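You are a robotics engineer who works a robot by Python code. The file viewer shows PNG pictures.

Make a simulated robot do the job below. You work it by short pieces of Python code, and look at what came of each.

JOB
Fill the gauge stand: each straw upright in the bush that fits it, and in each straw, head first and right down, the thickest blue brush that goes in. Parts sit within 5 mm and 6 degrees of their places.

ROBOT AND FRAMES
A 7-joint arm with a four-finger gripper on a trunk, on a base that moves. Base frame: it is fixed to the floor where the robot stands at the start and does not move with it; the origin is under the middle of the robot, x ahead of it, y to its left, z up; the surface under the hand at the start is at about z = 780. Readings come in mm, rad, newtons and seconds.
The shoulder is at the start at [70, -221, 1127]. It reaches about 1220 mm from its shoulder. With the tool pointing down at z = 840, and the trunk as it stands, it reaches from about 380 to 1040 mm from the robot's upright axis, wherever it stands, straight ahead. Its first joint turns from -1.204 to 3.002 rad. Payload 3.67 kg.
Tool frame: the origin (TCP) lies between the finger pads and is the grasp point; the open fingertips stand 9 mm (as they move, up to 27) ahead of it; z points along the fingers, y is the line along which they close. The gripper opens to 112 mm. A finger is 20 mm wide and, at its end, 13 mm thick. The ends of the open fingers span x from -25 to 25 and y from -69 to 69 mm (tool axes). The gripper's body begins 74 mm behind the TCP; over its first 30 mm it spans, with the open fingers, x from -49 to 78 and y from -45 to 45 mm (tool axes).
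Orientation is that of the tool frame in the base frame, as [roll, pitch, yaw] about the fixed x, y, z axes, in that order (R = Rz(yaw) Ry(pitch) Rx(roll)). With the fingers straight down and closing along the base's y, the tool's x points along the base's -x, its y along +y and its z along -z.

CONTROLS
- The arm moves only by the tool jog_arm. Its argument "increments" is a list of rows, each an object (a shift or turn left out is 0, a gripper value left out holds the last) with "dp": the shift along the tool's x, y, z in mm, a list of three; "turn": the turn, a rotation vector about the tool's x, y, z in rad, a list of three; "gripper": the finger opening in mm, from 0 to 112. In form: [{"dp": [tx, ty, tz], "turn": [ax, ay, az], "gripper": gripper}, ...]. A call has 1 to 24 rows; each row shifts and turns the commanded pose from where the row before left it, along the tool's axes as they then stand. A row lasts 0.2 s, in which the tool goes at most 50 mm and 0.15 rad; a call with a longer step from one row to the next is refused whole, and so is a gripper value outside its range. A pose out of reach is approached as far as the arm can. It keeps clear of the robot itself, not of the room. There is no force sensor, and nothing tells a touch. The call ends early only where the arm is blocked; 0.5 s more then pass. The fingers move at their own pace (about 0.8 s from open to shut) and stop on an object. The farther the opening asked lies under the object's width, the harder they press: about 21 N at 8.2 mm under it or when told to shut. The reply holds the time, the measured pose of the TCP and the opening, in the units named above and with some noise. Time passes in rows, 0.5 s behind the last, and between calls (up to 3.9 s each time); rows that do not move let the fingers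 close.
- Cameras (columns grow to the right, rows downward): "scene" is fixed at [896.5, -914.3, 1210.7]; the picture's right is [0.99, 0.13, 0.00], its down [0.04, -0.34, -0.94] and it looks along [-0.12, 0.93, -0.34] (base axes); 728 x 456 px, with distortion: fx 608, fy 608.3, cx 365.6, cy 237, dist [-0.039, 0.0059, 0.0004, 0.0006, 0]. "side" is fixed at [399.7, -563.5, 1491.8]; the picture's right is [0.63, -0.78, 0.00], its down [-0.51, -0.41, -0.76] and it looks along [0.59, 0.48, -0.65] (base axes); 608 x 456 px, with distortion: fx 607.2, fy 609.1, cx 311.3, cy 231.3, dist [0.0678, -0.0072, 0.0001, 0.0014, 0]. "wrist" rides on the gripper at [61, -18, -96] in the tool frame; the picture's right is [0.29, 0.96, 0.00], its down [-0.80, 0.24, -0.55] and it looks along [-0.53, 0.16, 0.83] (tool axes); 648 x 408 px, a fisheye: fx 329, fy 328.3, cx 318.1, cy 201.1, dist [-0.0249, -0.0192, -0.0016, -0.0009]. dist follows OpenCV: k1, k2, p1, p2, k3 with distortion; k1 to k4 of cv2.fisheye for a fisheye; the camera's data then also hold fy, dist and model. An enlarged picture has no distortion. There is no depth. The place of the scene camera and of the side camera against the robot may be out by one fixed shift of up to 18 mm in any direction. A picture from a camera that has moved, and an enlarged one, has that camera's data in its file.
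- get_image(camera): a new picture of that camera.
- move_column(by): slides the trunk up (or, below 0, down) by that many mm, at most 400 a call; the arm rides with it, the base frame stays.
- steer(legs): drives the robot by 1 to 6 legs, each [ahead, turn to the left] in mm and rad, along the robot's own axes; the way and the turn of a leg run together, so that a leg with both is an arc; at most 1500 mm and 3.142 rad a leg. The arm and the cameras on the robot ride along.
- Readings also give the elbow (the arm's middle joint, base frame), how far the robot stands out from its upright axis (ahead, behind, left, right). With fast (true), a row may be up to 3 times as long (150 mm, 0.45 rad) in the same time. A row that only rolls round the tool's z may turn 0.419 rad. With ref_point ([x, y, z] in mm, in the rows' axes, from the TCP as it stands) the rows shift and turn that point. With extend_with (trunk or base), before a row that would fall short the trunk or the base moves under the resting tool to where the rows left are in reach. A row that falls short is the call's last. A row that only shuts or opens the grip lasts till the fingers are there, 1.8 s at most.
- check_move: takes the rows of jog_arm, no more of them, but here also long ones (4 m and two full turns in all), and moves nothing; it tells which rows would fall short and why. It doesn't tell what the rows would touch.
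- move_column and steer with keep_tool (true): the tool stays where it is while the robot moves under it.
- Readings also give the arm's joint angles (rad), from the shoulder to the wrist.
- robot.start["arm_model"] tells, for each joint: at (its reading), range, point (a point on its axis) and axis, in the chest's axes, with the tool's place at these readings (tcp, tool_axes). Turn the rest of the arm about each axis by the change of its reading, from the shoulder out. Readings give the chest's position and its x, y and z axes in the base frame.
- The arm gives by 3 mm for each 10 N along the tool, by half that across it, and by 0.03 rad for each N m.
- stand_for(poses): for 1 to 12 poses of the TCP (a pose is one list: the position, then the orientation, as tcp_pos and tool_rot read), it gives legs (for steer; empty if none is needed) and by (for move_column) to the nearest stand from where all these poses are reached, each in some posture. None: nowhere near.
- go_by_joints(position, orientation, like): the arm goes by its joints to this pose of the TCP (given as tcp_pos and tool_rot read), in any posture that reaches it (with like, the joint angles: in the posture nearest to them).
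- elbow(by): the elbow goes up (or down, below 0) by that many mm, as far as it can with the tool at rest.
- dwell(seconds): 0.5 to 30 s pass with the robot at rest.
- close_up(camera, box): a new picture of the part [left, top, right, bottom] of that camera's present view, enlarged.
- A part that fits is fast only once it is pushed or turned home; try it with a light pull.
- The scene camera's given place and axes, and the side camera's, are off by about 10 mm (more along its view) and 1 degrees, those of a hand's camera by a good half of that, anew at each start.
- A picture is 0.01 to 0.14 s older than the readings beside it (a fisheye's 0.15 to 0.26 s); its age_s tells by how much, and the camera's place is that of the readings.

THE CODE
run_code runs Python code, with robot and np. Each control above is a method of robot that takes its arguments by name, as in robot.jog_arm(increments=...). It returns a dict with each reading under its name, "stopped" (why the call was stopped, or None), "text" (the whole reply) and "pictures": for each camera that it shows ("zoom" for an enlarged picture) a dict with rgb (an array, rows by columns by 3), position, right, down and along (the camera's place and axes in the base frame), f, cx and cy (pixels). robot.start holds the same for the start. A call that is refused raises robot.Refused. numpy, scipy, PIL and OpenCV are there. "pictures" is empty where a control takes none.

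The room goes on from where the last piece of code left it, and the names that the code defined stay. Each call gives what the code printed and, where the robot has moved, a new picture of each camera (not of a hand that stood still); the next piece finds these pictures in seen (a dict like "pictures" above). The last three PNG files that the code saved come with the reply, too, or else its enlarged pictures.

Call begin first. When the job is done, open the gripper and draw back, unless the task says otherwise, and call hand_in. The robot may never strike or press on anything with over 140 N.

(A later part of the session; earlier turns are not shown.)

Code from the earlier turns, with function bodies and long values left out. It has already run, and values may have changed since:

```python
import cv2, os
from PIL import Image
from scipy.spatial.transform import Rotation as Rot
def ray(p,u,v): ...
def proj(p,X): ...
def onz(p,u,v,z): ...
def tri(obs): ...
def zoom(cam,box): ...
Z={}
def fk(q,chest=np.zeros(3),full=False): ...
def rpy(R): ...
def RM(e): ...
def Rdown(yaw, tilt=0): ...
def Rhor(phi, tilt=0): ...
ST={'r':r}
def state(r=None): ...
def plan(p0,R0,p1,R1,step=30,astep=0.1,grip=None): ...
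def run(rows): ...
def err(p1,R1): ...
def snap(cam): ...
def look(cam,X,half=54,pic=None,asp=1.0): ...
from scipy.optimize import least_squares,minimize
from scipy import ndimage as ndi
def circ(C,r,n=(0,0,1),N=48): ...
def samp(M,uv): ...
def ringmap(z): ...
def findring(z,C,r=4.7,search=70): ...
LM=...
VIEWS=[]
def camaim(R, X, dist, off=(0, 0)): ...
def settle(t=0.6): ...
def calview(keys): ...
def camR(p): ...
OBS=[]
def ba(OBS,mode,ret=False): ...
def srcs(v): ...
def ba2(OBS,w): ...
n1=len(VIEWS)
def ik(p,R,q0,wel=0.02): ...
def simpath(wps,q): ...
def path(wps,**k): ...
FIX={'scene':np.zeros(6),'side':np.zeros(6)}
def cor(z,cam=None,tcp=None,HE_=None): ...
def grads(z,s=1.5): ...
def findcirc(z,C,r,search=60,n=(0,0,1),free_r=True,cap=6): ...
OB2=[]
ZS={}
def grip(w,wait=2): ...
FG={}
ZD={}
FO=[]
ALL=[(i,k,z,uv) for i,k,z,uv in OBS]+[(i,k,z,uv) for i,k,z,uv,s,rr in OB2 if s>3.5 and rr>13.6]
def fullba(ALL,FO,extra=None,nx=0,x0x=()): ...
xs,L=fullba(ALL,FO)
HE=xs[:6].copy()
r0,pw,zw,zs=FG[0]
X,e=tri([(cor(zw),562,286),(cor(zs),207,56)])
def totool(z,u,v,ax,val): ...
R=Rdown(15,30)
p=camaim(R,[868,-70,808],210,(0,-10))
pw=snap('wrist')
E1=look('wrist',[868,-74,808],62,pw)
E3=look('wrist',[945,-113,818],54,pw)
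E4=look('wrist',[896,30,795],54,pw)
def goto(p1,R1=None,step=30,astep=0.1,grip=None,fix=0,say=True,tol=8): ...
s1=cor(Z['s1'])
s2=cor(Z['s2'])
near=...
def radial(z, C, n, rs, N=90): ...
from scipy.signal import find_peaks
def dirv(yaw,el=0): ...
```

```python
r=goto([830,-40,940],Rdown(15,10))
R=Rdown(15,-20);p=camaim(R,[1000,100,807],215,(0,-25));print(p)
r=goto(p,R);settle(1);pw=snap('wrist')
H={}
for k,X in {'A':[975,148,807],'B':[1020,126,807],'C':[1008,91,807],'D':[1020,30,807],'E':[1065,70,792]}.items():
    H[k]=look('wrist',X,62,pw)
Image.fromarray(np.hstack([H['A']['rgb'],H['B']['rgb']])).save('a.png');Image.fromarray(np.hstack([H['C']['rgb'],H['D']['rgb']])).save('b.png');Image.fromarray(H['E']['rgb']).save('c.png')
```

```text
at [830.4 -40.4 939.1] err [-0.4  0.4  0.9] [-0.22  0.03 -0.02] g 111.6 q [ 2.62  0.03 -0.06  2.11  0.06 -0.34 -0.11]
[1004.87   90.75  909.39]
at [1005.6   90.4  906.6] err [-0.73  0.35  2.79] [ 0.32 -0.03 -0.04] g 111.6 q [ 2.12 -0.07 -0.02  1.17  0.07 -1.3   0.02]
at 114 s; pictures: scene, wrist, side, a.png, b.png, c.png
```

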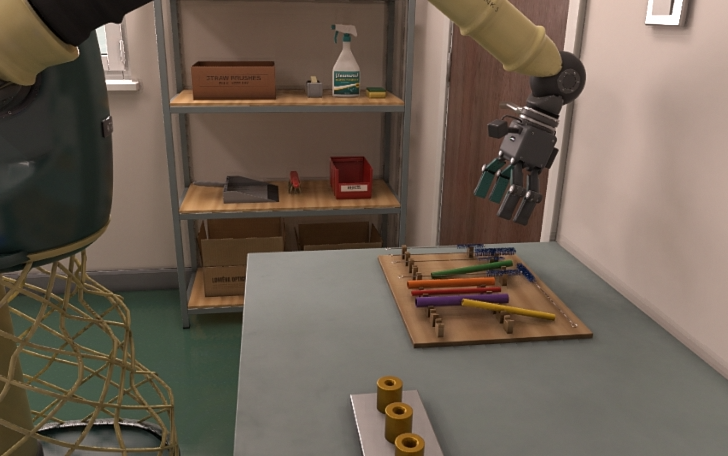

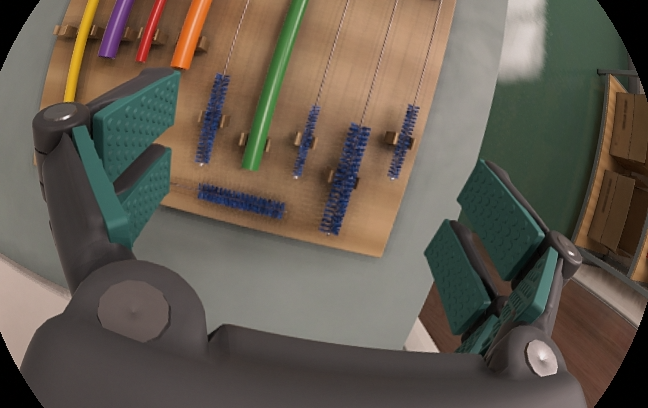

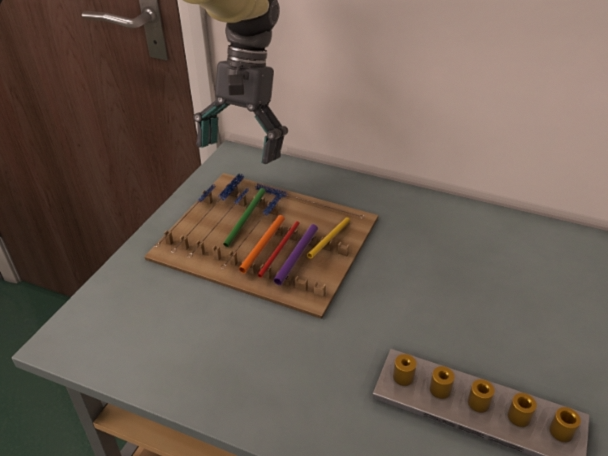

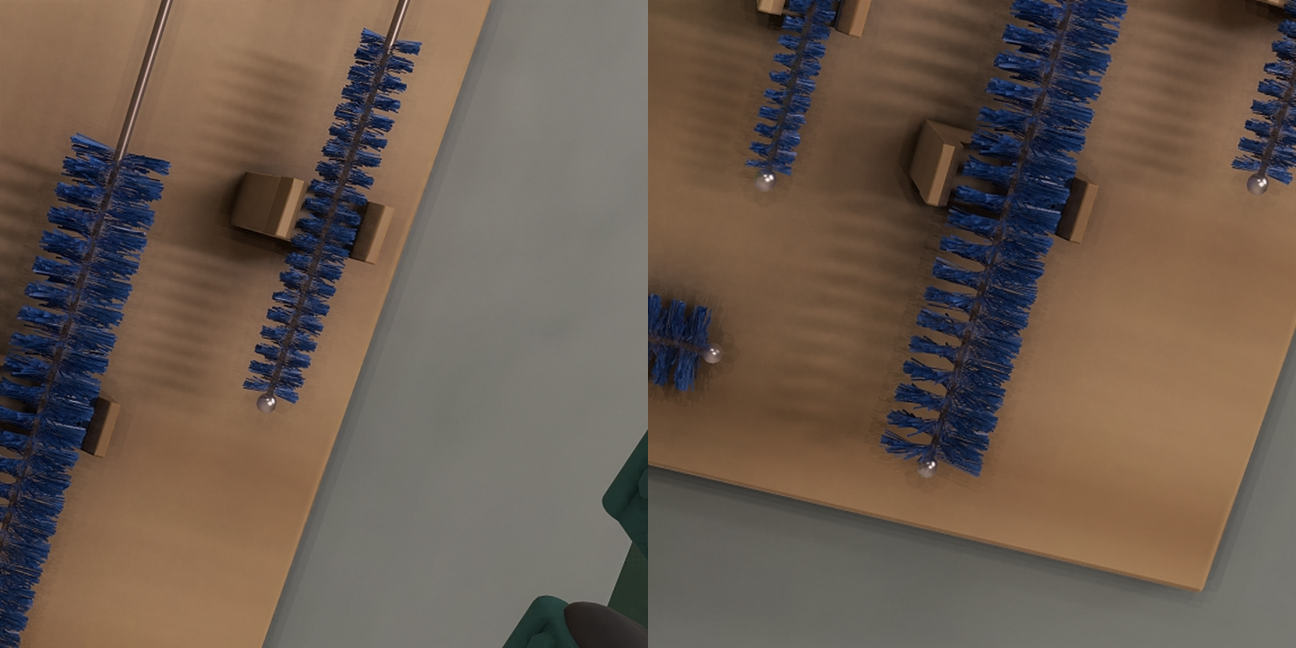

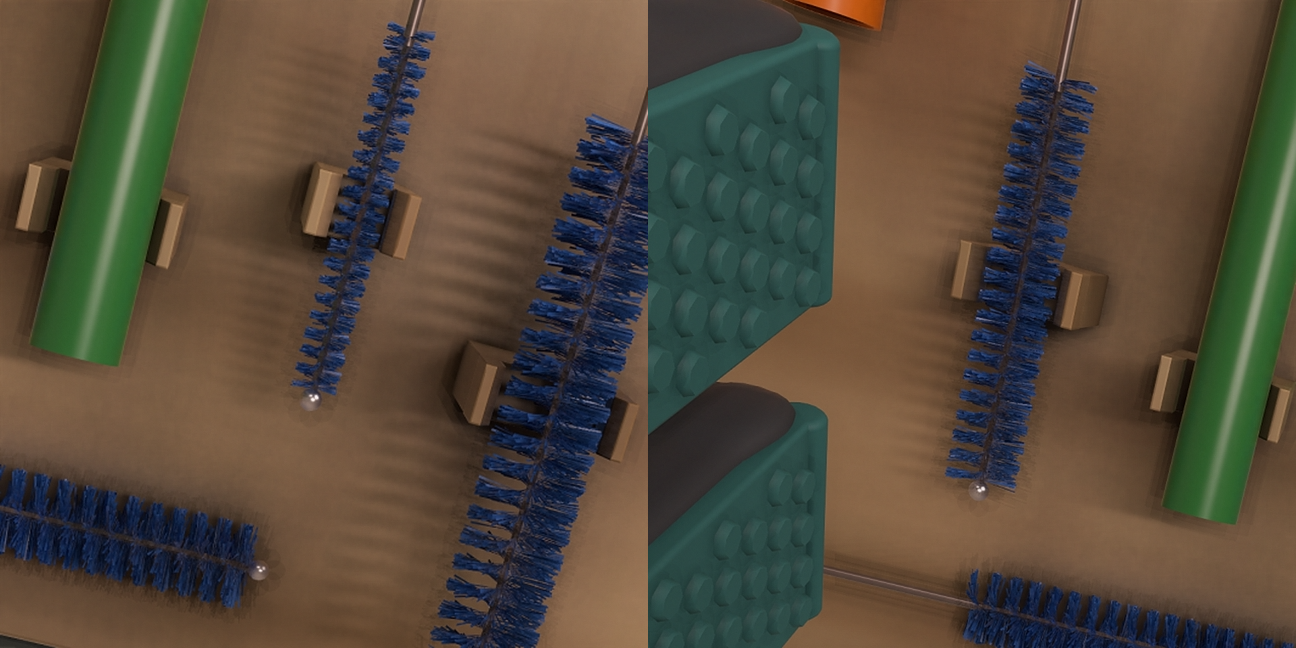

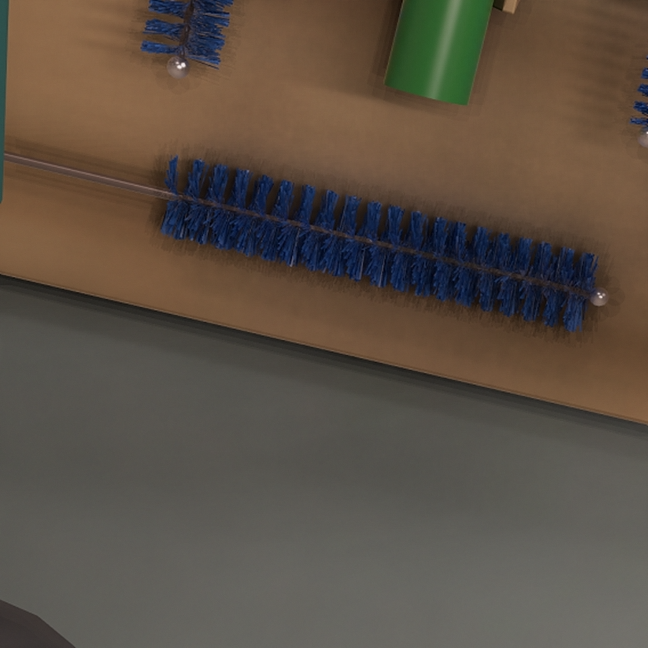

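```python
balls={'A':(266,404),'B':(927-648,467),'C':(310,400),'D':(978-648,491),'E':(598,297)}
ps=snap('scene');zb=look('scene',[1020,95,805],60,ps,0.63)
TB={}
for k,uv in balls.items():
    TB[k]=onz(cor(H[k]),*uv,807 if k!='E' else 791);print(k,TB[k],proj(cor(zb),TB[k])[0],'len',np.linalg.norm(TB[k]-LM[k]),np.degrees(np.arctan2(*(TB[k]-LM[k])[1::-1])))
def bluemask(I):
    I=I.astype(float);return (I[...,2]>I[...,0]*1.35+4)&(I[...,2]>I[...,1]*1.25)
for k in 'ABCDE':
    z=cor(H[k]);a=LM[k]-TB[k];a/=np.linalg.norm(a);vdir=TB[k]+a*25-z['position'];s=np.cross(a,vdir);s/=np.linalg.norm(s)
    M=bluemask(z['rgb']).astype(float);ts=np.arange(3,40,0.1);ws=np.arange(-10,10,0.05)
    pts=TB[k]+ts[:,None,None]*a+ws[None,:,None]*s
    prof=samp(M,proj(z,pts.reshape(-1,3))).reshape(len(ts),len(ws)).mean(0)
    print(k,[(th,round(float(np.ptp(ws[prof>th])),2)) for th in (0.03,0.1,0.25)])
```

```text
A [990.79 150.6  807.  ] [216.56 125.97] len 180.77044862712782 15.198868409870482
B [1045.21  133.08  807.  ] [401.56 156.73] len 228.83524018726092 15.153454074432462
C [1022.3    94.77  807.  ] [335.95 199.49] len 196.83134177354083 15.151513093355268
D [1045.18   36.58  807.  ] [437.9  282.53] len 203.89064100318944 15.08867440887457
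E [1049.74  102.47  791.  ] [422.61 245.12] len 213.9810016449891 105.58833587273443
A [(0.03, 8.0), (0.1, 7.8), (0.25, 7.55)]
B [(0.03, 14.0), (0.1, 13.85), (0.25, 13.65)]
C [(0.03, 6.1), (0.1, 5.85), (0.25, 5.65)]
D [(0.03, 10.05), (0.1, 9.9), (0.25, 9.65)]
E [(0.03, 12.1), (0.1, 12.0), (0.25, 11.75)]
at 114 s; pictures: 236_zoom.png
```

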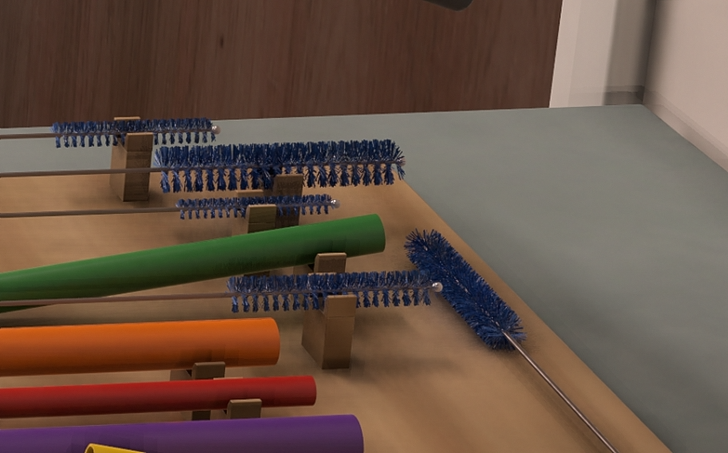

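```python
R=Rdown(15,-20);p=camaim(R,[985,-95,807],235,(0,-25))
r=goto(p,R);settle(1);pw=snap('wrist')
T1=look('wrist',[985,-95,807],170,pw);T2=look('wrist',[1030,-100,807],100,pw);T3=look('wrist',[930,-100,807],100,pw)
Image.fromarray(T1['rgb']).save('a.png');Image.fromarray(T2['rgb']).save('b.png');Image.fromarray(T3['rgb']).save('c.png')
```

```text
at [ 986.4 -106.8  931.4] err [ 0.19 -1.62 -2.73] [ 0.04 -0.28 -0.03] g 111.6 q [ 2.25  0.11 -0.14  1.39 -0.02 -1.21 -0.17]
at 117 s; pictures: scene, wrist, side, a.png, b.png, c.png
```

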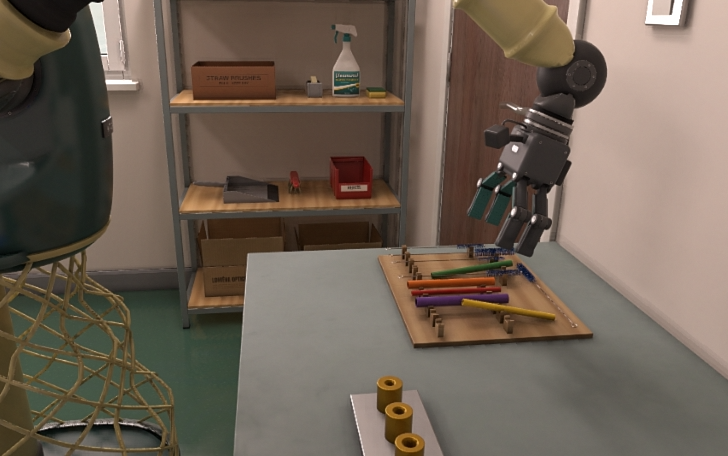

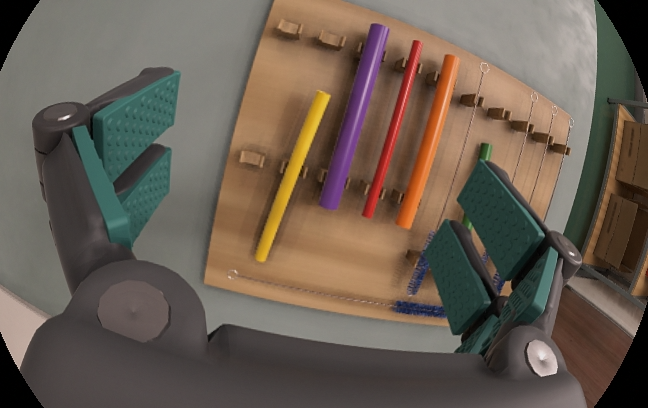

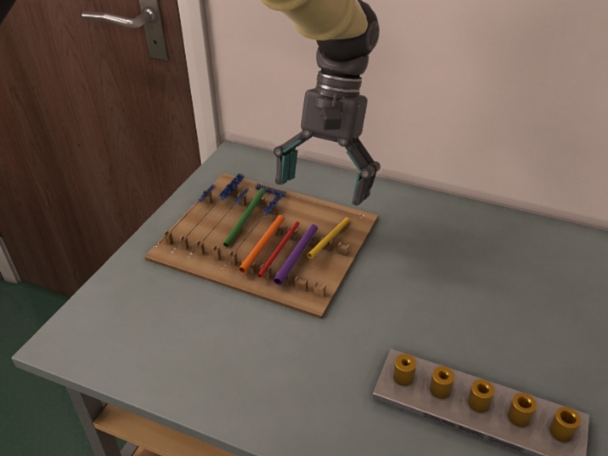

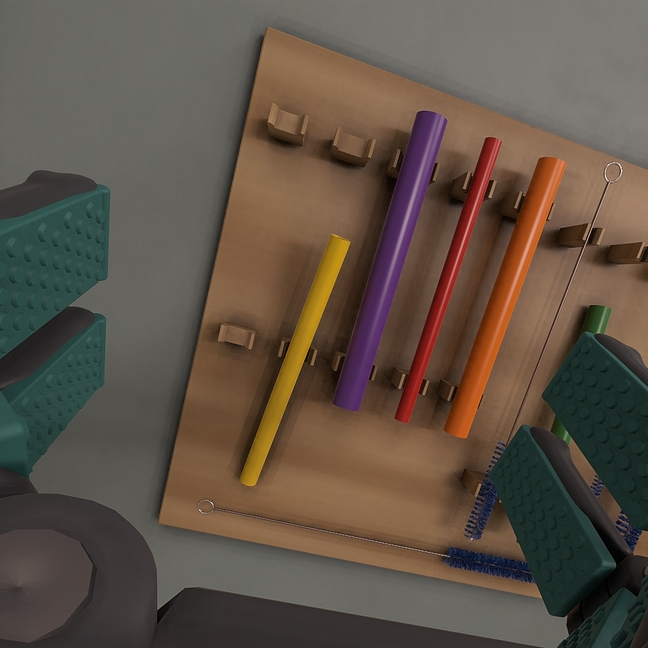

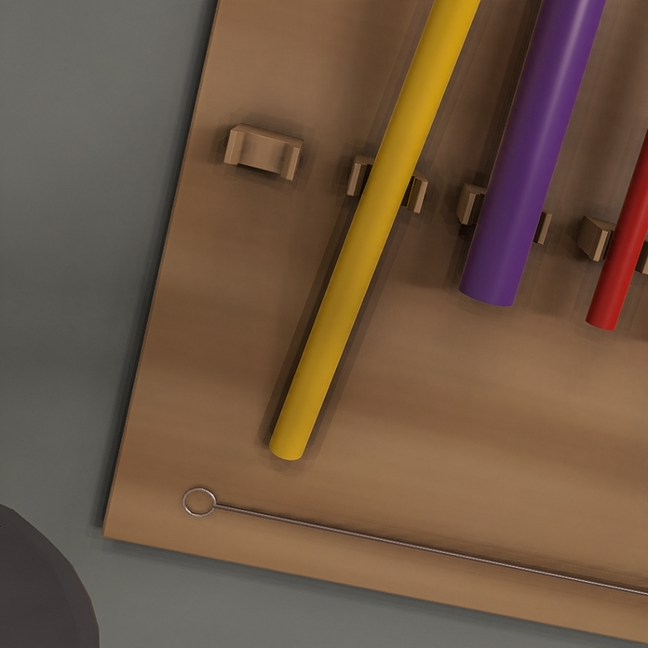

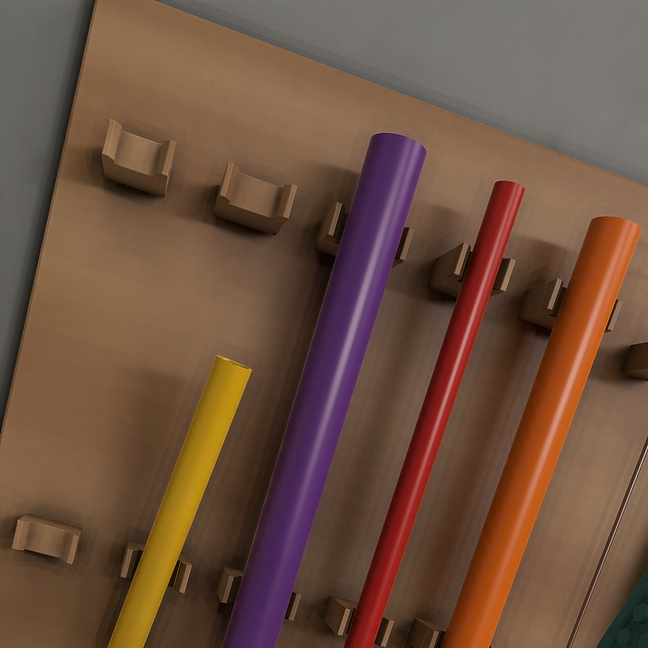

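```python
HUE={'purple':(135,22),'red':(179,7),'orange':(11,6),'yellow':(22,6),'green':(58,20)}
def colmask(I,name):
    h=cv2.cvtColor(I,cv2.COLOR_RGB2HSV).astype(float);h0,dh=HUE[name]
    d=np.abs((h[...,0]-h0+90)%180-90)
    return (d<=dh)&(h[...,1]>{'purple':70,'green':80,'red':140,'orange':180,'yellow':170}[name])&(h[...,2]>15)
def cylpts(z,P0,P1,r,srange,ends):
    a=P1-P0;Ln=np.linalg.norm(a);a=a/Ln;s=np.linspace(srange[0],srange[1],60)
    X=P0+np.outer(s*Ln,a);d=X-z['position'];n=np.cross(a,d);n/=np.linalg.norm(n,axis=1)[:,None]
    pts=[X+r*n,X-r*n];outd=[n,-n];tang=[np.tile(a,(60,1))]*2
    for e,(P,sg) in enumerate([(P0,-1),(P1,1)]):
        if not ends[e]:continue
        d=P-z['position'];n1=np.cross(a,d);n1/=np.linalg.norm(n1);n2=np.cross(a,n1)
        dd=d/np.linalg.norm(d);ao=sg*(a-dd*(a@dd))
        if n2@ao<0:n2=-n2
        t=np.linspace(-1,1,11);q=np.outer(np.sin(t),n1)+np.outer(np.cos(t),n2)
        pts.append(P+r*q);outd.append(np.tile(ao/np.linalg.norm(ao),(11,1)));tang.append(np.outer(np.cos(t),n1)-np.outer(np.sin(t),n2))
    return np.vstack(pts),np.vstack(outd),np.vstack(tang)
def fitcyl(views,name,P0,P1,r,srange=(0.02,0.98),ends=(1,1),Lfix=None,rfix=False,wins=(14,7,4,3),draw=None):
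    x=np.concatenate([P0,P1,[r]]).astype(float)
    pre=[(z,ndi.gaussian_filter(z['rgb'].astype(float),(0.8,0.8,0)),colmask(z['rgb'],name).astype(float)) for z in views]
    for it,win in enumerate(wins):
        ob=[]
        for z,I,M in pre:
            X,O,T=cylpts(z,x[:3],x[3:6],x[6],srange,ends);u=proj(z,X);t=proj(z,X+0.1*T)-u;t/=np.linalg.norm(t,axis=1)[:,None]
            n=np.stack([t[:,1],-t[:,0]],1);n*=np.sign(((proj(z,X+0.1*O)-u)*n).sum(1))[:,None]
            k=np.arange(-win-5,win+5.01,0.25);q=u[:,None]+k[None,:,None]*n[:,None]
            ok=(q.min((1,2))>1)&(q[...,0].max(1)<M.shape[1]-2)&(q[...,1].max(1)<M.shape[0]-2)
            qq=q.reshape(-1,2);pr=np.stack([samp(I[...,c],qq) for c in range(3)],-1).reshape(len(u),len(k),3);m=samp(M,qq).reshape(len(u),-1)
            g=np.linalg.norm(np.gradient(pr,axis=1),axis=2)
            ins=np.roll(ndi.uniform_filter1d(m,8,axis=1),12,1);outs=np.roll(ndi.uniform_filter1d(m,8,axis=1),-12,1)
            sc=g*np.clip(ins-outs,0,1);sc[:,:20]=0;sc[:,-20:]=0
            j=sc.argmax(1);good=ok&(sc.max(1)>0.5)&((ins-outs)[np.arange(len(j)),j]>0.5)
            ob.append((z,good,(u+k[j][:,None]*n),n))
        def res(y):
            out=[]
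            for z,good,e,n in ob:
                X,_,_=cylpts(z,y[:3],y[3:6],y[6],srange,ends);out.append((((proj(z,X)-e)*n).sum(1))[good])
            out.append((y-x)*0.02)
            if Lfix:out.append([(np.linalg.norm(y[3:6]-y[:3])-Lfix)*20])
            if rfix:out.append([(y[6]-r)*100])
            return np.concatenate(out)
        o=least_squares(res,x,loss='cauchy',f_scale=max(0.7,win/4));x=o.x
    e=res(x);info=[int(g.sum()) for z,g,_,_ in ob],round(float(np.median(np.abs(e))),2)
    if draw:
        ims=[]
        for z,good,ee,n in ob:
            im=z['rgb'].copy();X,_,_=cylpts(z,x[:3],x[3:6],x[6],srange,ends)
            for q,g in zip(proj(z,X),good):
                if np.abs(q).max()<5000:cv2.circle(im,(int(round(q[0])),int(round(q[1]))),1,(0,255,255) if g else (255,0,255),-1)
            ims.append(im)
        savecat(ims,draw)
    return x[:3],x[3:6],x[6],info
def savecat(ims,fn):
    ims=[i['rgb'] if isinstance(i,dict) else i for i in ims];h=max(i.shape[0] for i in ims)
    Image.fromarray(np.hstack([np.pad(i,((0,h-i.shape[0]),(0,0),(0,0))) for i in ims])).save(fn)
zs_=look('scene',[985,-70,805],85,ps,0.63)
U=dirv(15.15);W=dirv(105.15);O0=np.array([878.0,-104.6,0])
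def tray(X):X=np.array(X)-O0;return np.array([X@U,X@W,X[2]])
def untray(s,w,z):return O0+s*U+w*W+[0,0,z]
S={}
for name,r_ in [('purple',7.35),('red',3.5),('orange',6.05),('yellow',4.5)]:
    P0=near[name][0];P1=P0+143*U if name!='yellow' else np.array([1083,-88,791.])
    a,b,rr,info=fitcyl([cor(T1),cor(zs_),s2],name,P0,P1,r_,draw='a.png' if name=='yellow' else None)
    S[name]=(a,b,rr);print(name,a,b,'L',np.linalg.norm(b-a),'D',2*rr,info,tray(a),tray(b))
zg=look('scene',[970,50,800],60,ps,0.63)
a,b,rr,info=fitcyl([cor(zg),s1,cor(H['C']),cor(E4)],'green',near['green'][0],np.array([1034,67,808.]),5.2,draw='b.png');S['green']=(a,b,rr);print(a,b,np.linalg.norm(b-a),2*rr,info,tray(a),tray(b))
for uv in [(109,120),(104,153),(177,142),(168,174),(229,163),(298,185),(18,515),(13,548),(82,529),(75,563),(124,544),(121,576),(192,563),(184,592)]:
    print(uv,tray(onz(cor(T3),*uv,806)))
for k in 'ABCDE':print(k,tray(LM[k]),tray(TB[k]))
print('board corner',tri([(cor(ZS['E']),429,255),(cor(ZD['E']),1134-728,183),(cor(VIEWS[11]['z']['E']),139,321)]),tri([(cor(ZS['ABCD']),231,158),(cor(ZD['ABCD']),47,204)]))
```

```text
purple [ 877.13 -105.5   808.14] [1012.58  -68.03  806.42] L 140.54872879738562 D 13.44256475020821 ([141, 100, 132], 0.94) [ -1.07  -0.64 808.14] [139.46   0.13 806.42]
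red [869.19 -74.98 807.23] [1004.24  -39.13  806.48] L 139.7316138821777 D 7.735106012924462 ([140, 135, 141], 0.7) [ -0.76  30.9  807.23] [138.96  30.2  806.48]
orange [861.56 -45.26 807.36] [996.42  -8.76 806.16] L 139.71860003123143 D 12.895379226899564 ([137, 126, 140], 0.51) [ -0.36  61.57 807.36] [139.36  61.56 806.16]
yellow [ 943.99 -114.81  818.25] [1079.55  -90.99  790.96] L 140.31792746447258 D 9.58380459103771 ([141, 141, 140], 0.54) [ 61.02 -27.1  818.25] [198.1  -39.54 790.96]
[897.53  29.52 792.06] [1031.68   66.22  809.26] 140.13475741302207 10.918185236940998 ([94, 136, 48, 79], 0.42) [ 53.91 124.35 792.06] [192.98 124.72 809.26]
(109, 120) [ 15.25 -71.23 806.  ]
(104, 153) [ 22.62 -70.65 806.  ]
(177, 142) [ 14.9  -54.14 806.  ]
(168, 174) [ 22.45 -54.43 806.  ]
(229, 163) [ 15.53 -40.52 806.  ]
(298, 185) [ 15.1  -22.38 806.  ]
(18, 515) [114.36 -71.63 806.  ]
(13, 548) [123.39 -70.99 806.  ]
(82, 529) [113.54 -54.31 806.  ]
(75, 563) [123.08 -53.98 806.  ]
(124, 544) [114.54 -42.35 806.  ]
(121, 576) [123.35 -40.97 806.  ]
(192, 563) [114.77 -22.89 806.  ]
(184, 592) [123.24 -22.9  806.  ]
A [ -5.2 216.7 807.2] [175.57 216.86 807.  ]
B [ -5.32 185.71 807.26] [223.52 185.72 807.  ]
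C [ -5.44 154.73 807.27] [191.39 154.73 807.  ]
D [ -5.62  92.8  807.29] [198.27  92.59 807.  ]
E [221.52 -58.94 786.4 ] [219.89 154.98 791.  ]
board corner (array([1129.94, -121.89,  785.39]), [0.3, 0.4, 0.2]) (array([796.65, 117.6 , 787.09]), [0.0, 0.0])
at 117 s; pictures: a.png
```

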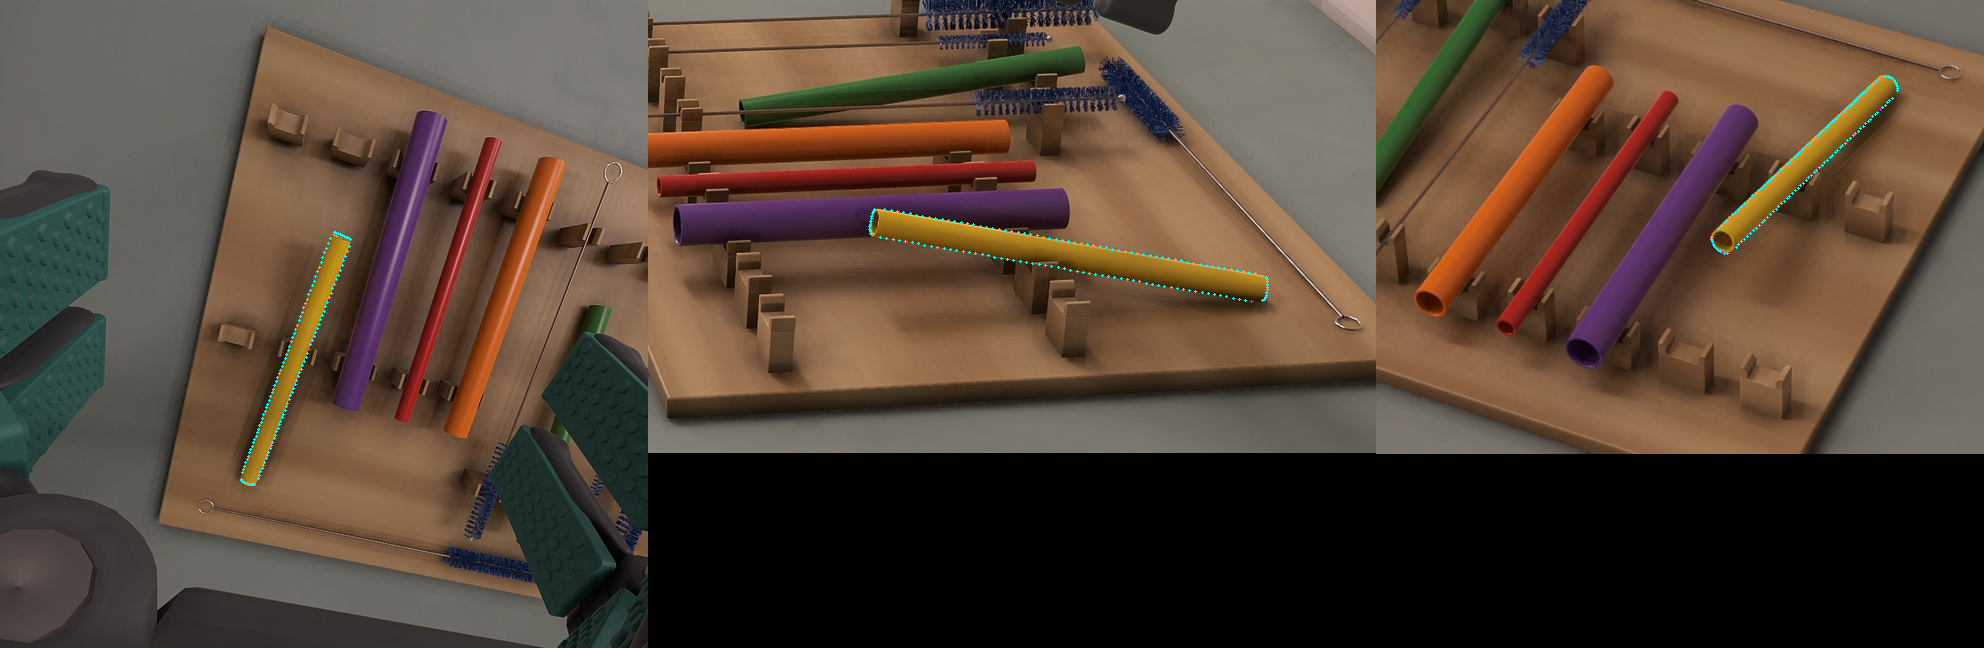

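```python
ZT=24.5
def Rgrasp(a):
    # tool -x along a, z downward
    a=np.array(a,float)/np.linalg.norm(a);x=-a;z=np.array([0,0,-1.]);z=z-x*(z@x);z/=np.linalg.norm(z)
    return np.array([x,np.cross(z,x),z]).T
a,b,_=S['yellow'];ax=(b-a)/np.linalg.norm(b-a);Rg=Rgrasp(ax);G=a+95*ax
pg=G-Rg@[0,0,ZT-5.5]
r=goto(pg-Rg@[0,0,70],Rg,grip=18);r=grip(18)
r=goto(pg-Rg@[0,0,24],Rg,step=15,fix=3);r=settle()
def tips(cams=('scene','side','wrist'),off=(0,0,20),hs=(60,51,100)):
    p,R=state();X=p+R@np.array(off,float);out=[]
    for c in cams:
        h={'scene':hs[0],'side':hs[1],'wrist':hs[2]}[c]
        out.append(look(c,X,h,None,{'scene':0.63,'side':0.75,'wrist':1}[c]))
    return out
def mark(z,Xs,col=(0,255,255)):
    im=(z['rgb'] if isinstance(z,dict) else z).copy()
    for q in proj(cor(z),Xs):
        if np.abs(q).max()<5000:cv2.circle(im,(int(round(q[0])),int(round(q[1]))),2,col,-1)
    return im
def fingerpts(w):
    p,R=state();return np.array([p+R@[x,y,ZT] for x in(-25,-5,5,25) for y in(-w/2,w/2)])
zz=tips(off=(0,0,30));w_=ST['r']['grip_width'];print(w_)
savecat([mark(zz[0],fingerpts(w_)),mark(zz[1],fingerpts(w_))],'a.png');savecat([mark(zz[2],np.vstack([fingerpts(w_),a+np.outer(np.arange(0,141,10),ax)]))],'b.png')
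```

```text
at [1049.4  -96.3  885.9] err [3.42 0.61 1.17] [ 0.03 -0.07  0.07] g 17.9 q [ 2.15  0.13 -0.14  1.27  0.03 -1.08 -0.1 ]
at [1042.5  -96.8  842.2] err [ 1.5  -0.44 -0.25] [ 0.03 -0.01  0.13] g 17.9 q [ 2.11  0.13 -0.13  1.29  0.03 -1.01 -0.11]
17.9
at 122 s; pictures: scene, wrist, side, a.png, b.png
```

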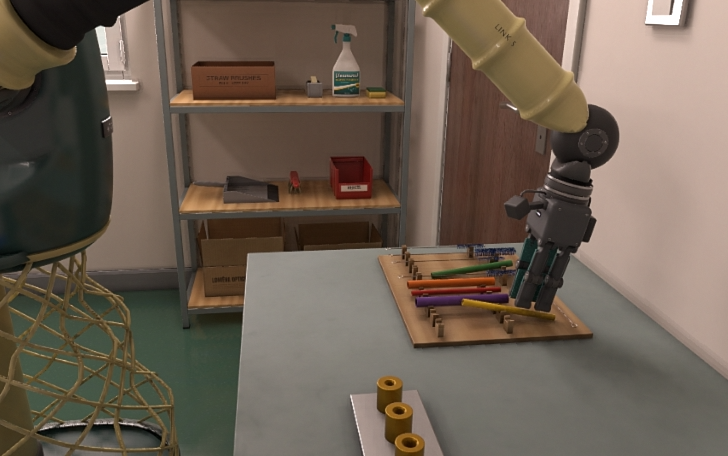

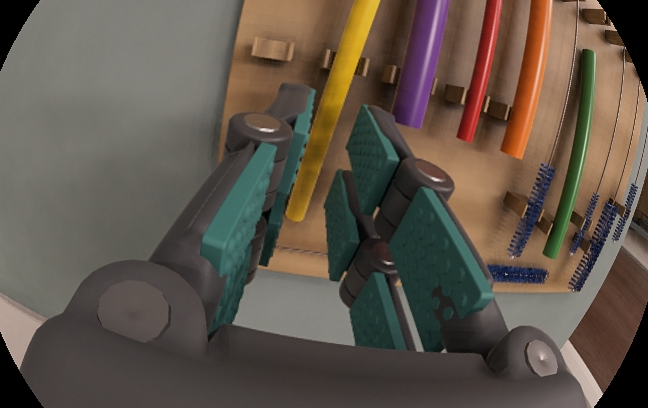

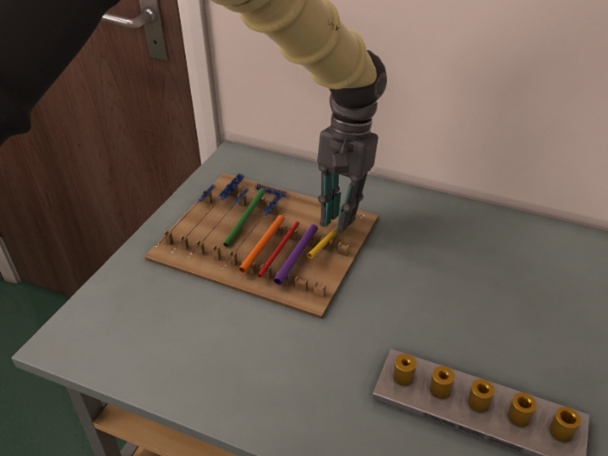

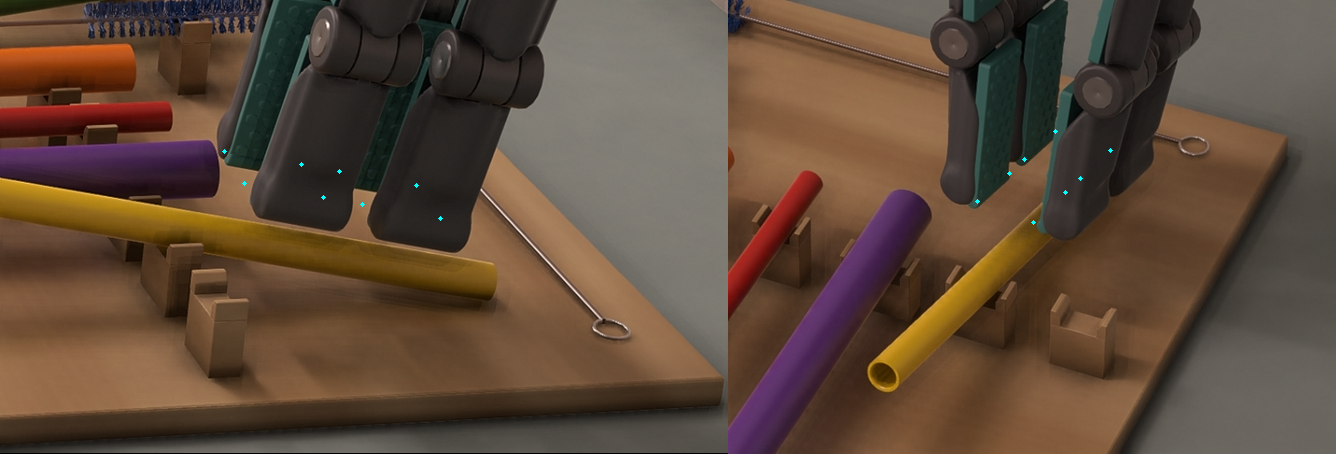

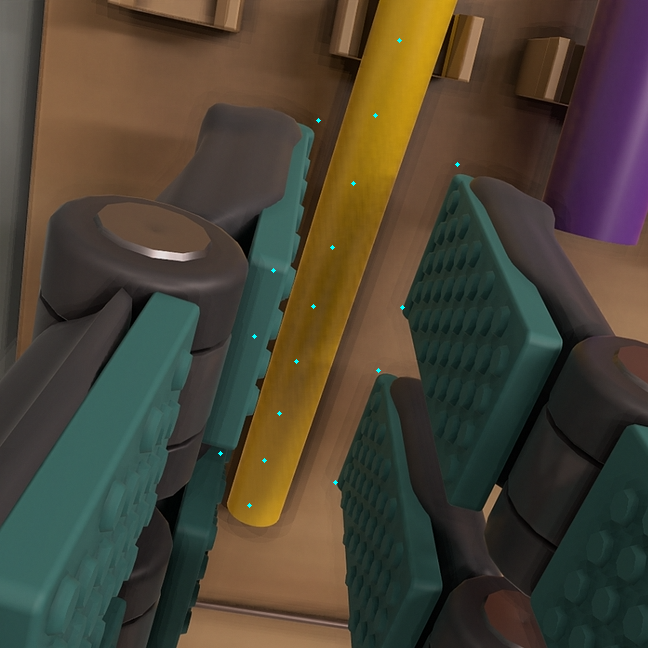

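```python
ZT=25.5
def nudge(d,turn=None,n=1,wait=0):
    p,R=state();rv=np.zeros(3) if turn is None else R.T@np.radians(np.array(turn,float))
    return run([{'dp':(R.T@np.array(d,float)/n).tolist(),'turn':(rv/n).tolist()}]*n+[{}]*wait)
p0,R0=state();print(p0)
for d in [[0,0,0],[1,0,0],[1,0,0],[1,0,0],[-1,0,0],[-1,0,0],[-1,0,0],[0,1,0],[0,1,0],[0,-1,0],[0,-1,0],[0,0,1],[0,0,1],[0,0,-1],[0,0,-1]]:
    r=nudge(d);a1=state()[0]-p0;r=settle(1.0);print(d,a1,state()[0]-p0,-err(p0,R0)[1],r['chest position'])
```

```text
[1042.6  -97.2  841.9]
[0, 0, 0] [0. 0. 0.] [0. 0. 0.] [-0. -0. -0.] [121.9, 31.6, 1125.0]
[1, 0, 0] [3.5 1.3 0.4] [3.4 1.2 0.3] [-0. -0. -0.] [121.9, 31.6, 1125.0]
[1, 0, 0] [ 3.7 -0.2 -0.6] [ 3.8 -0.1 -0.6] [-0. -0. -0.] [121.9, 31.6, 1125.0]
[1, 0, 0] [ 4.9 -1.1 -0.3] [ 4.8 -1.1 -0.4] [-0. -0. -0.] [121.9, 31.6, 1125.0]
[-1, 0, 0] [ 3.5  0.4 -0.9] [ 3.6  0.4 -1. ] [-0. -0. -0.] [121.8, 31.6, 1125.0]
[-1, 0, 0] [ 3.6  0.4 -1.1] [ 3.6  0.4 -1. ] [-0. -0. -0.] [121.9, 31.6, 1125.0]
[-1, 0, 0] [ 1.5 -1.2 -0.8] [ 1.5 -1.1 -1. ] [-0. -0. -0.] [121.9, 31.6, 1125.0]
[0, 1, 0] [ 1.5  0.7 -1.6] [ 1.5  0.8 -1.6] [-0. -0. -0.] [121.9, 31.6, 1125.0]
[0, 1, 0] [ 2.   1.5 -0.5] [ 1.6  1.8 -0.3] [-0. -0. -0.] [121.9, 31.6, 1125.0]
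[0, -1, 0] [ 1.   0.8 -1.2] [ 1.2  0.5 -1.7] [-0. -0. -0.] [121.8, 31.6, 1125.0]
[0, -1, 0] [ 0.7 -0.4  0. ] [ 0.7 -0.4 -0.1] [-0. -0. -0.] [121.9, 31.6, 1125.0]
[0, 0, 1] [ 0.1  0.9 -0.4] [ 0.2  0.9 -0.3] [-0. -0. -0.] [121.8, 31.6, 1125.0]
[0, 0, 1] [ 2.4 -0.3  1.1] [ 2.7 -0.6  0.7] [-0. -0. -0.] [121.9, 31.6, 1125.0]
[0, 0, -1] [ 3.3 -1.1  0.9] [ 3.3 -1.1  0.9] [-0. -0. -0.] [121.9, 31.6, 1125.0]
[0, 0, -1] [ 0.9 -0.7 -0.9] [ 0.9 -0.7 -0.9] [-0. -0. -0.] [121.9, 31.6, 1125.0]
at 145 s; pictures: scene, wrist, side
```

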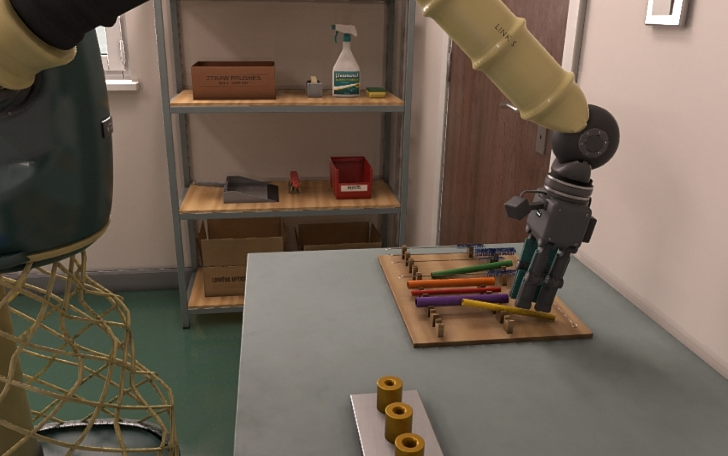

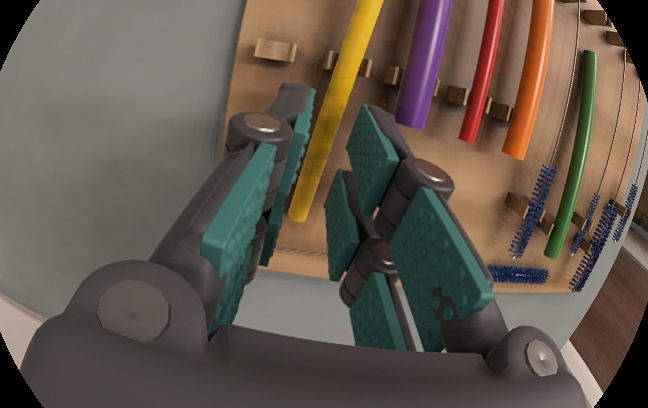

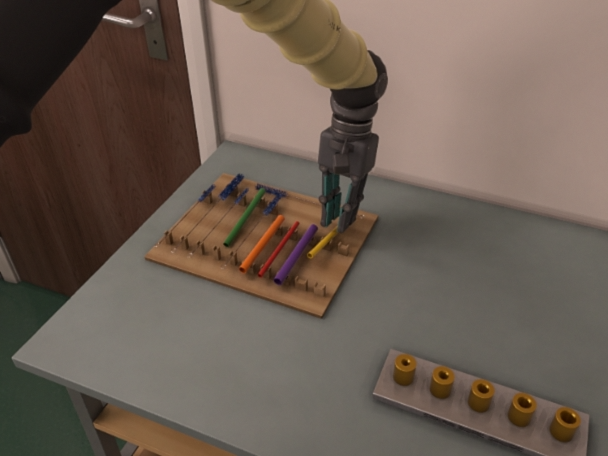

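```python
def shift(I0,I1,c,h=40):
    a=cv2.cvtColor(I0,cv2.COLOR_RGB2GRAY).astype(np.float32);b=cv2.cvtColor(I1,cv2.COLOR_RGB2GRAY).astype(np.float32)
    x,y=int(c[0]),int(c[1]);t=a[y-h:y+h,x-h:x+h];m=cv2.matchTemplate(b,t,cv2.TM_CCOEFF_NORMED)
    j,i=np.unravel_index(m.argmax(),m.shape)
    dx=0.5*(m[j,i-1]-m[j,i+1])/(m[j,i-1]-2*m[j,i]+m[j,i+1]);dy=0.5*(m[j-1,i]-m[j+1,i])/(m[j-1,i]-2*m[j,i]+m[j+1,i])
    return np.array([i+dx-(x-h),j+dy-(y-h)])
p0,R0=state();Xh=p0+R0@[26,-21,-24]
ps=snap('scene');pd=snap('side')
def two(X):return look('scene',X,60,ps,0.63),look('side',X,51,pd,0.75)
A0=two(Xh);c0=[proj(cor(z),Xh)[0] for z in A0];cum=np.zeros(3)
for d in [[1,0,0],[1,0,0],[-1,0,0],[-1,0,0],[0,1,0],[0,1,0],[0,-1,0],[0,-1,0],[0,0,1],[0,0,2],[0,0,-1],[0,0,-2]]:
    r=nudge(d);cum+=d;A1=two(Xh)
    X,e=tri([(cor(z1_),*(c+shift(z0_['rgb'],z1_['rgb'],c,30))) for z0_,z1_,c in zip(A0,A1,c0)])
    print(cum,'seen',X-Xh,'read',state()[0]-p0,r['joint angles'])
```

```text
[1. 0. 0.] seen [ 1.33 -0.18 -0.61] read [ 1.4  0.6 -0.4] [2.108, 0.133, -0.127, 1.281, 0.03, -1.016, -0.106]
[2. 0. 0.] seen [1.37 0.57 0.04] read [ 1.7  0.1 -0.1] [2.108, 0.133, -0.127, 1.281, 0.03, -1.018, -0.106]
[1. 0. 0.] seen [1.37 0.54 0.1 ] read [1.7 0.1 0. ] [2.108, 0.133, -0.127, 1.281, 0.03, -1.016, -0.106]
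[0. 0. 0.] seen [-0.15  0.42  0.33] read [ 0.1 -0.1 -0.9] [2.112, 0.133, -0.127, 1.286, 0.03, -1.014, -0.106]
[0. 1. 0.] seen [ 0.    1.26 -0.18] read [0.4 0.1 1.1] [2.11, 0.131, -0.127, 1.286, 0.03, -1.014, -0.106]
[0. 2. 0.] seen [ 0.16  3.05 -0.71] read [ 0.2  1.9 -1.5] [2.108, 0.129, -0.126, 1.285, 0.03, -1.014, -0.105]
[0. 1. 0.] seen [-0.56  1.51  0.09] read [0.  1.3 0.4] [2.112, 0.131, -0.127, 1.288, 0.03, -1.012, -0.105]
[0. 0. 0.] seen [0.12 1.1  0.09] read [1.8 0.6 0.4] [2.11, 0.131, -0.127, 1.286, 0.03, -1.014, -0.106]
[0. 0. 1.] seen [0.13 1.08 0.17] read [1.8 0.6 0.4] [2.11, 0.131, -0.127, 1.286, 0.03, -1.014, -0.106]
[0. 0. 3.] seen [0.74 1.66 3.25] read [1.7 0.8 4.4] [2.114, 0.131, -0.127, 1.285, 0.03, -1.019, -0.105]
[0. 0. 2.] seen [-0.21  1.11  2.16] read [0.8 0.2 2. ] [2.114, 0.131, -0.127, 1.286, 0.03, -1.016, -0.105]
[0. 0. 0.] seen [0.25 0.91 0.55] read [1.2 1.2 0.4] [2.11, 0.131, -0.127, 1.286, 0.03, -1.016, -0.106]
at 151 s; pictures: scene, wrist, side, 327_zoom.png, 329_zoom.png, 330_zoom.png
```

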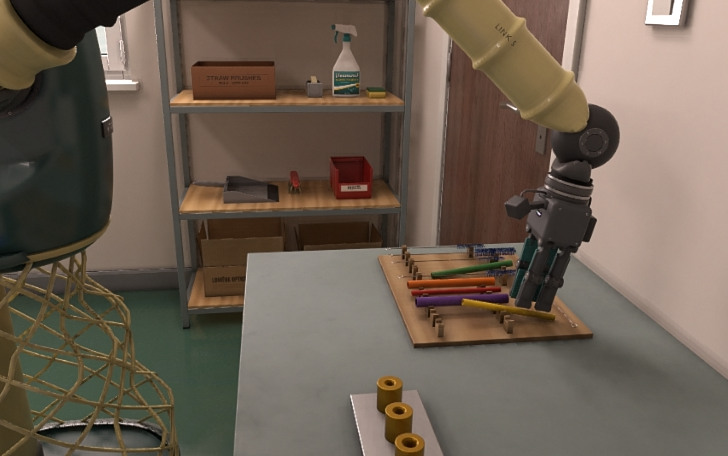

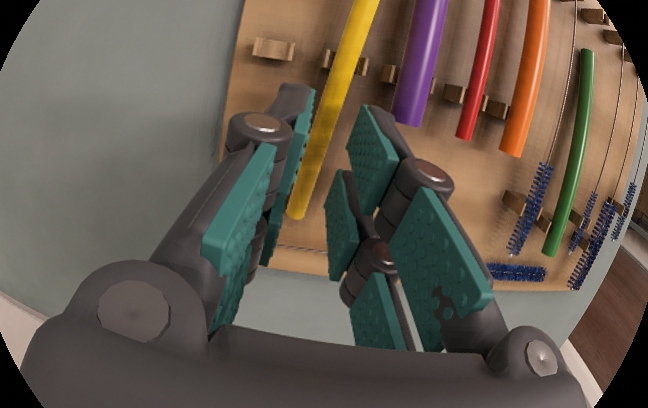

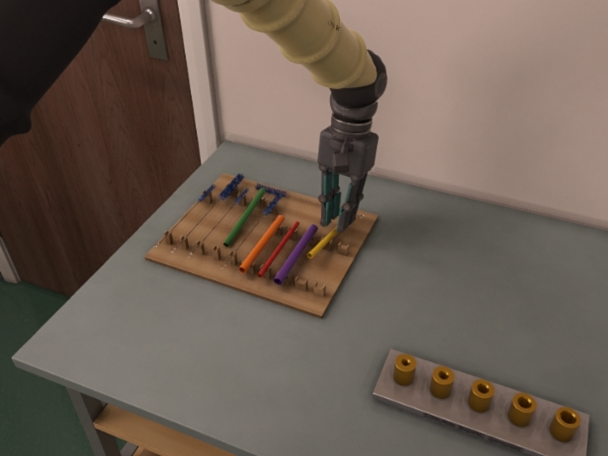

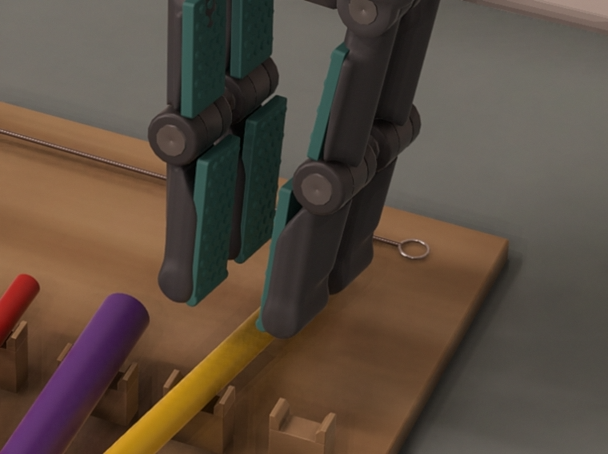

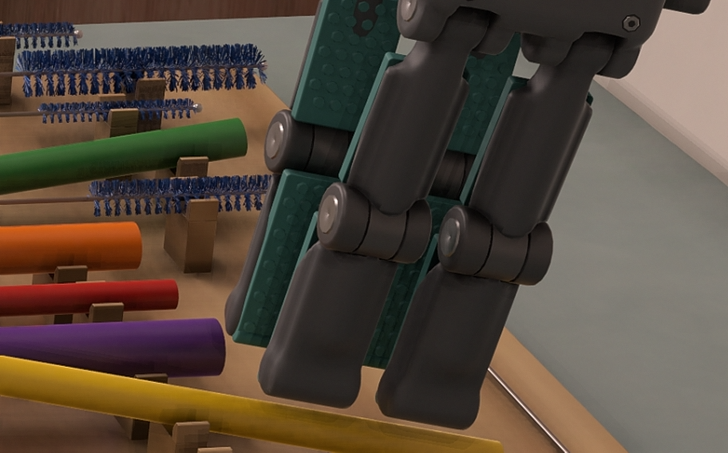

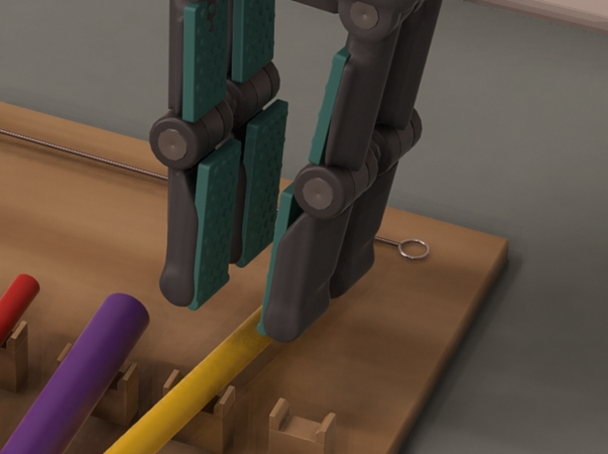

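```python
CMD={'p':p0+[0.75,0.2,0.0],'R':R0.copy()}
def cmd():return CMD['p'].copy(),CMD['R'].copy()
def run(rows,learn=0.0):
    for i in range(0,len(rows),24):
        ch=rows[i:i+24];r=robot.jog_arm(increments=ch);state(r)
        for row in ch:
            CMD['p']=CMD['p']+CMD['R']@np.array(row.get('dp',[0,0,0]),float)
            CMD['R']=CMD['R']@Rot.from_rotvec(row.get('turn',[0,0,0])).as_matrix()
        p,R=state();e=p-CMD['p'];a=Rot.from_matrix(R@CMD['R'].T).as_rotvec()
        if r['stopped'] or np.linalg.norm(e)>8 or np.linalg.norm(a)>0.04:
            print(r['text'],'\nSTOPPED/short',r['stopped'],e,np.degrees(a));CMD['p'],CMD['R']=p,R
            raise RuntimeError('fell short')
    if learn:
        CMD['p']=CMD['p']+learn*e;CMD['R']=Rot.from_rotvec(a*learn).as_matrix()@CMD['R']
    return r
def goto(p1,R1=None,step=30,astep=0.1,grip=None,learn=0.3,say=True):
    p0,R0=cmd();p1=np.array(p1,float)
    if R1 is None:R1=R0
    r=run(plan(p0,R0,p1,R1,step,astep,grip),learn)
    if say:
        e,a=err(p1,R1);print('at',state()[0],'err',e,a,'g',r['grip_width'],'q',np.array(r['joint angles']))
    return r
def nudge(d,turn=None,n=1,wait=0):
    p,R=cmd();R1=R if turn is None else Rot.from_rotvec(np.radians(np.array(turn,float))).as_matrix()@R
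    d=np.array(d,float)
    return run(plan(p,R,p+d,R1,max(np.linalg.norm(d),1e-6)/n*1.0001,0.05)+[{}]*wait)
def fingerpts(w,pose=None):
    p,R=pose or cmd();return np.array([p+R@[x,y,ZT] for x in(-25,-5,5,25) for y in(-w/2,w/2)])
pg=G-Rg@[0,0,ZT-5.5]
r=goto(pg,Rg,step=5,learn=0);r=settle()
zz=tips(off=(0,0,20));w_=ST['r']['grip_width']
savecat([mark(zz[0],fingerpts(w_)),mark(zz[1],fingerpts(w_))],'a.png');savecat([zz[2]],'b.png')
```

```text
at [1038.9  -98.7  819.5] err [ 0.7   0.69 -0.11] [ 0.03 -0.01  0.13] g 17.9 q [ 2.09  0.13 -0.12  1.3   0.03 -0.98 -0.11]
at 153 s; pictures: scene, wrist, side, a.png, b.png
```

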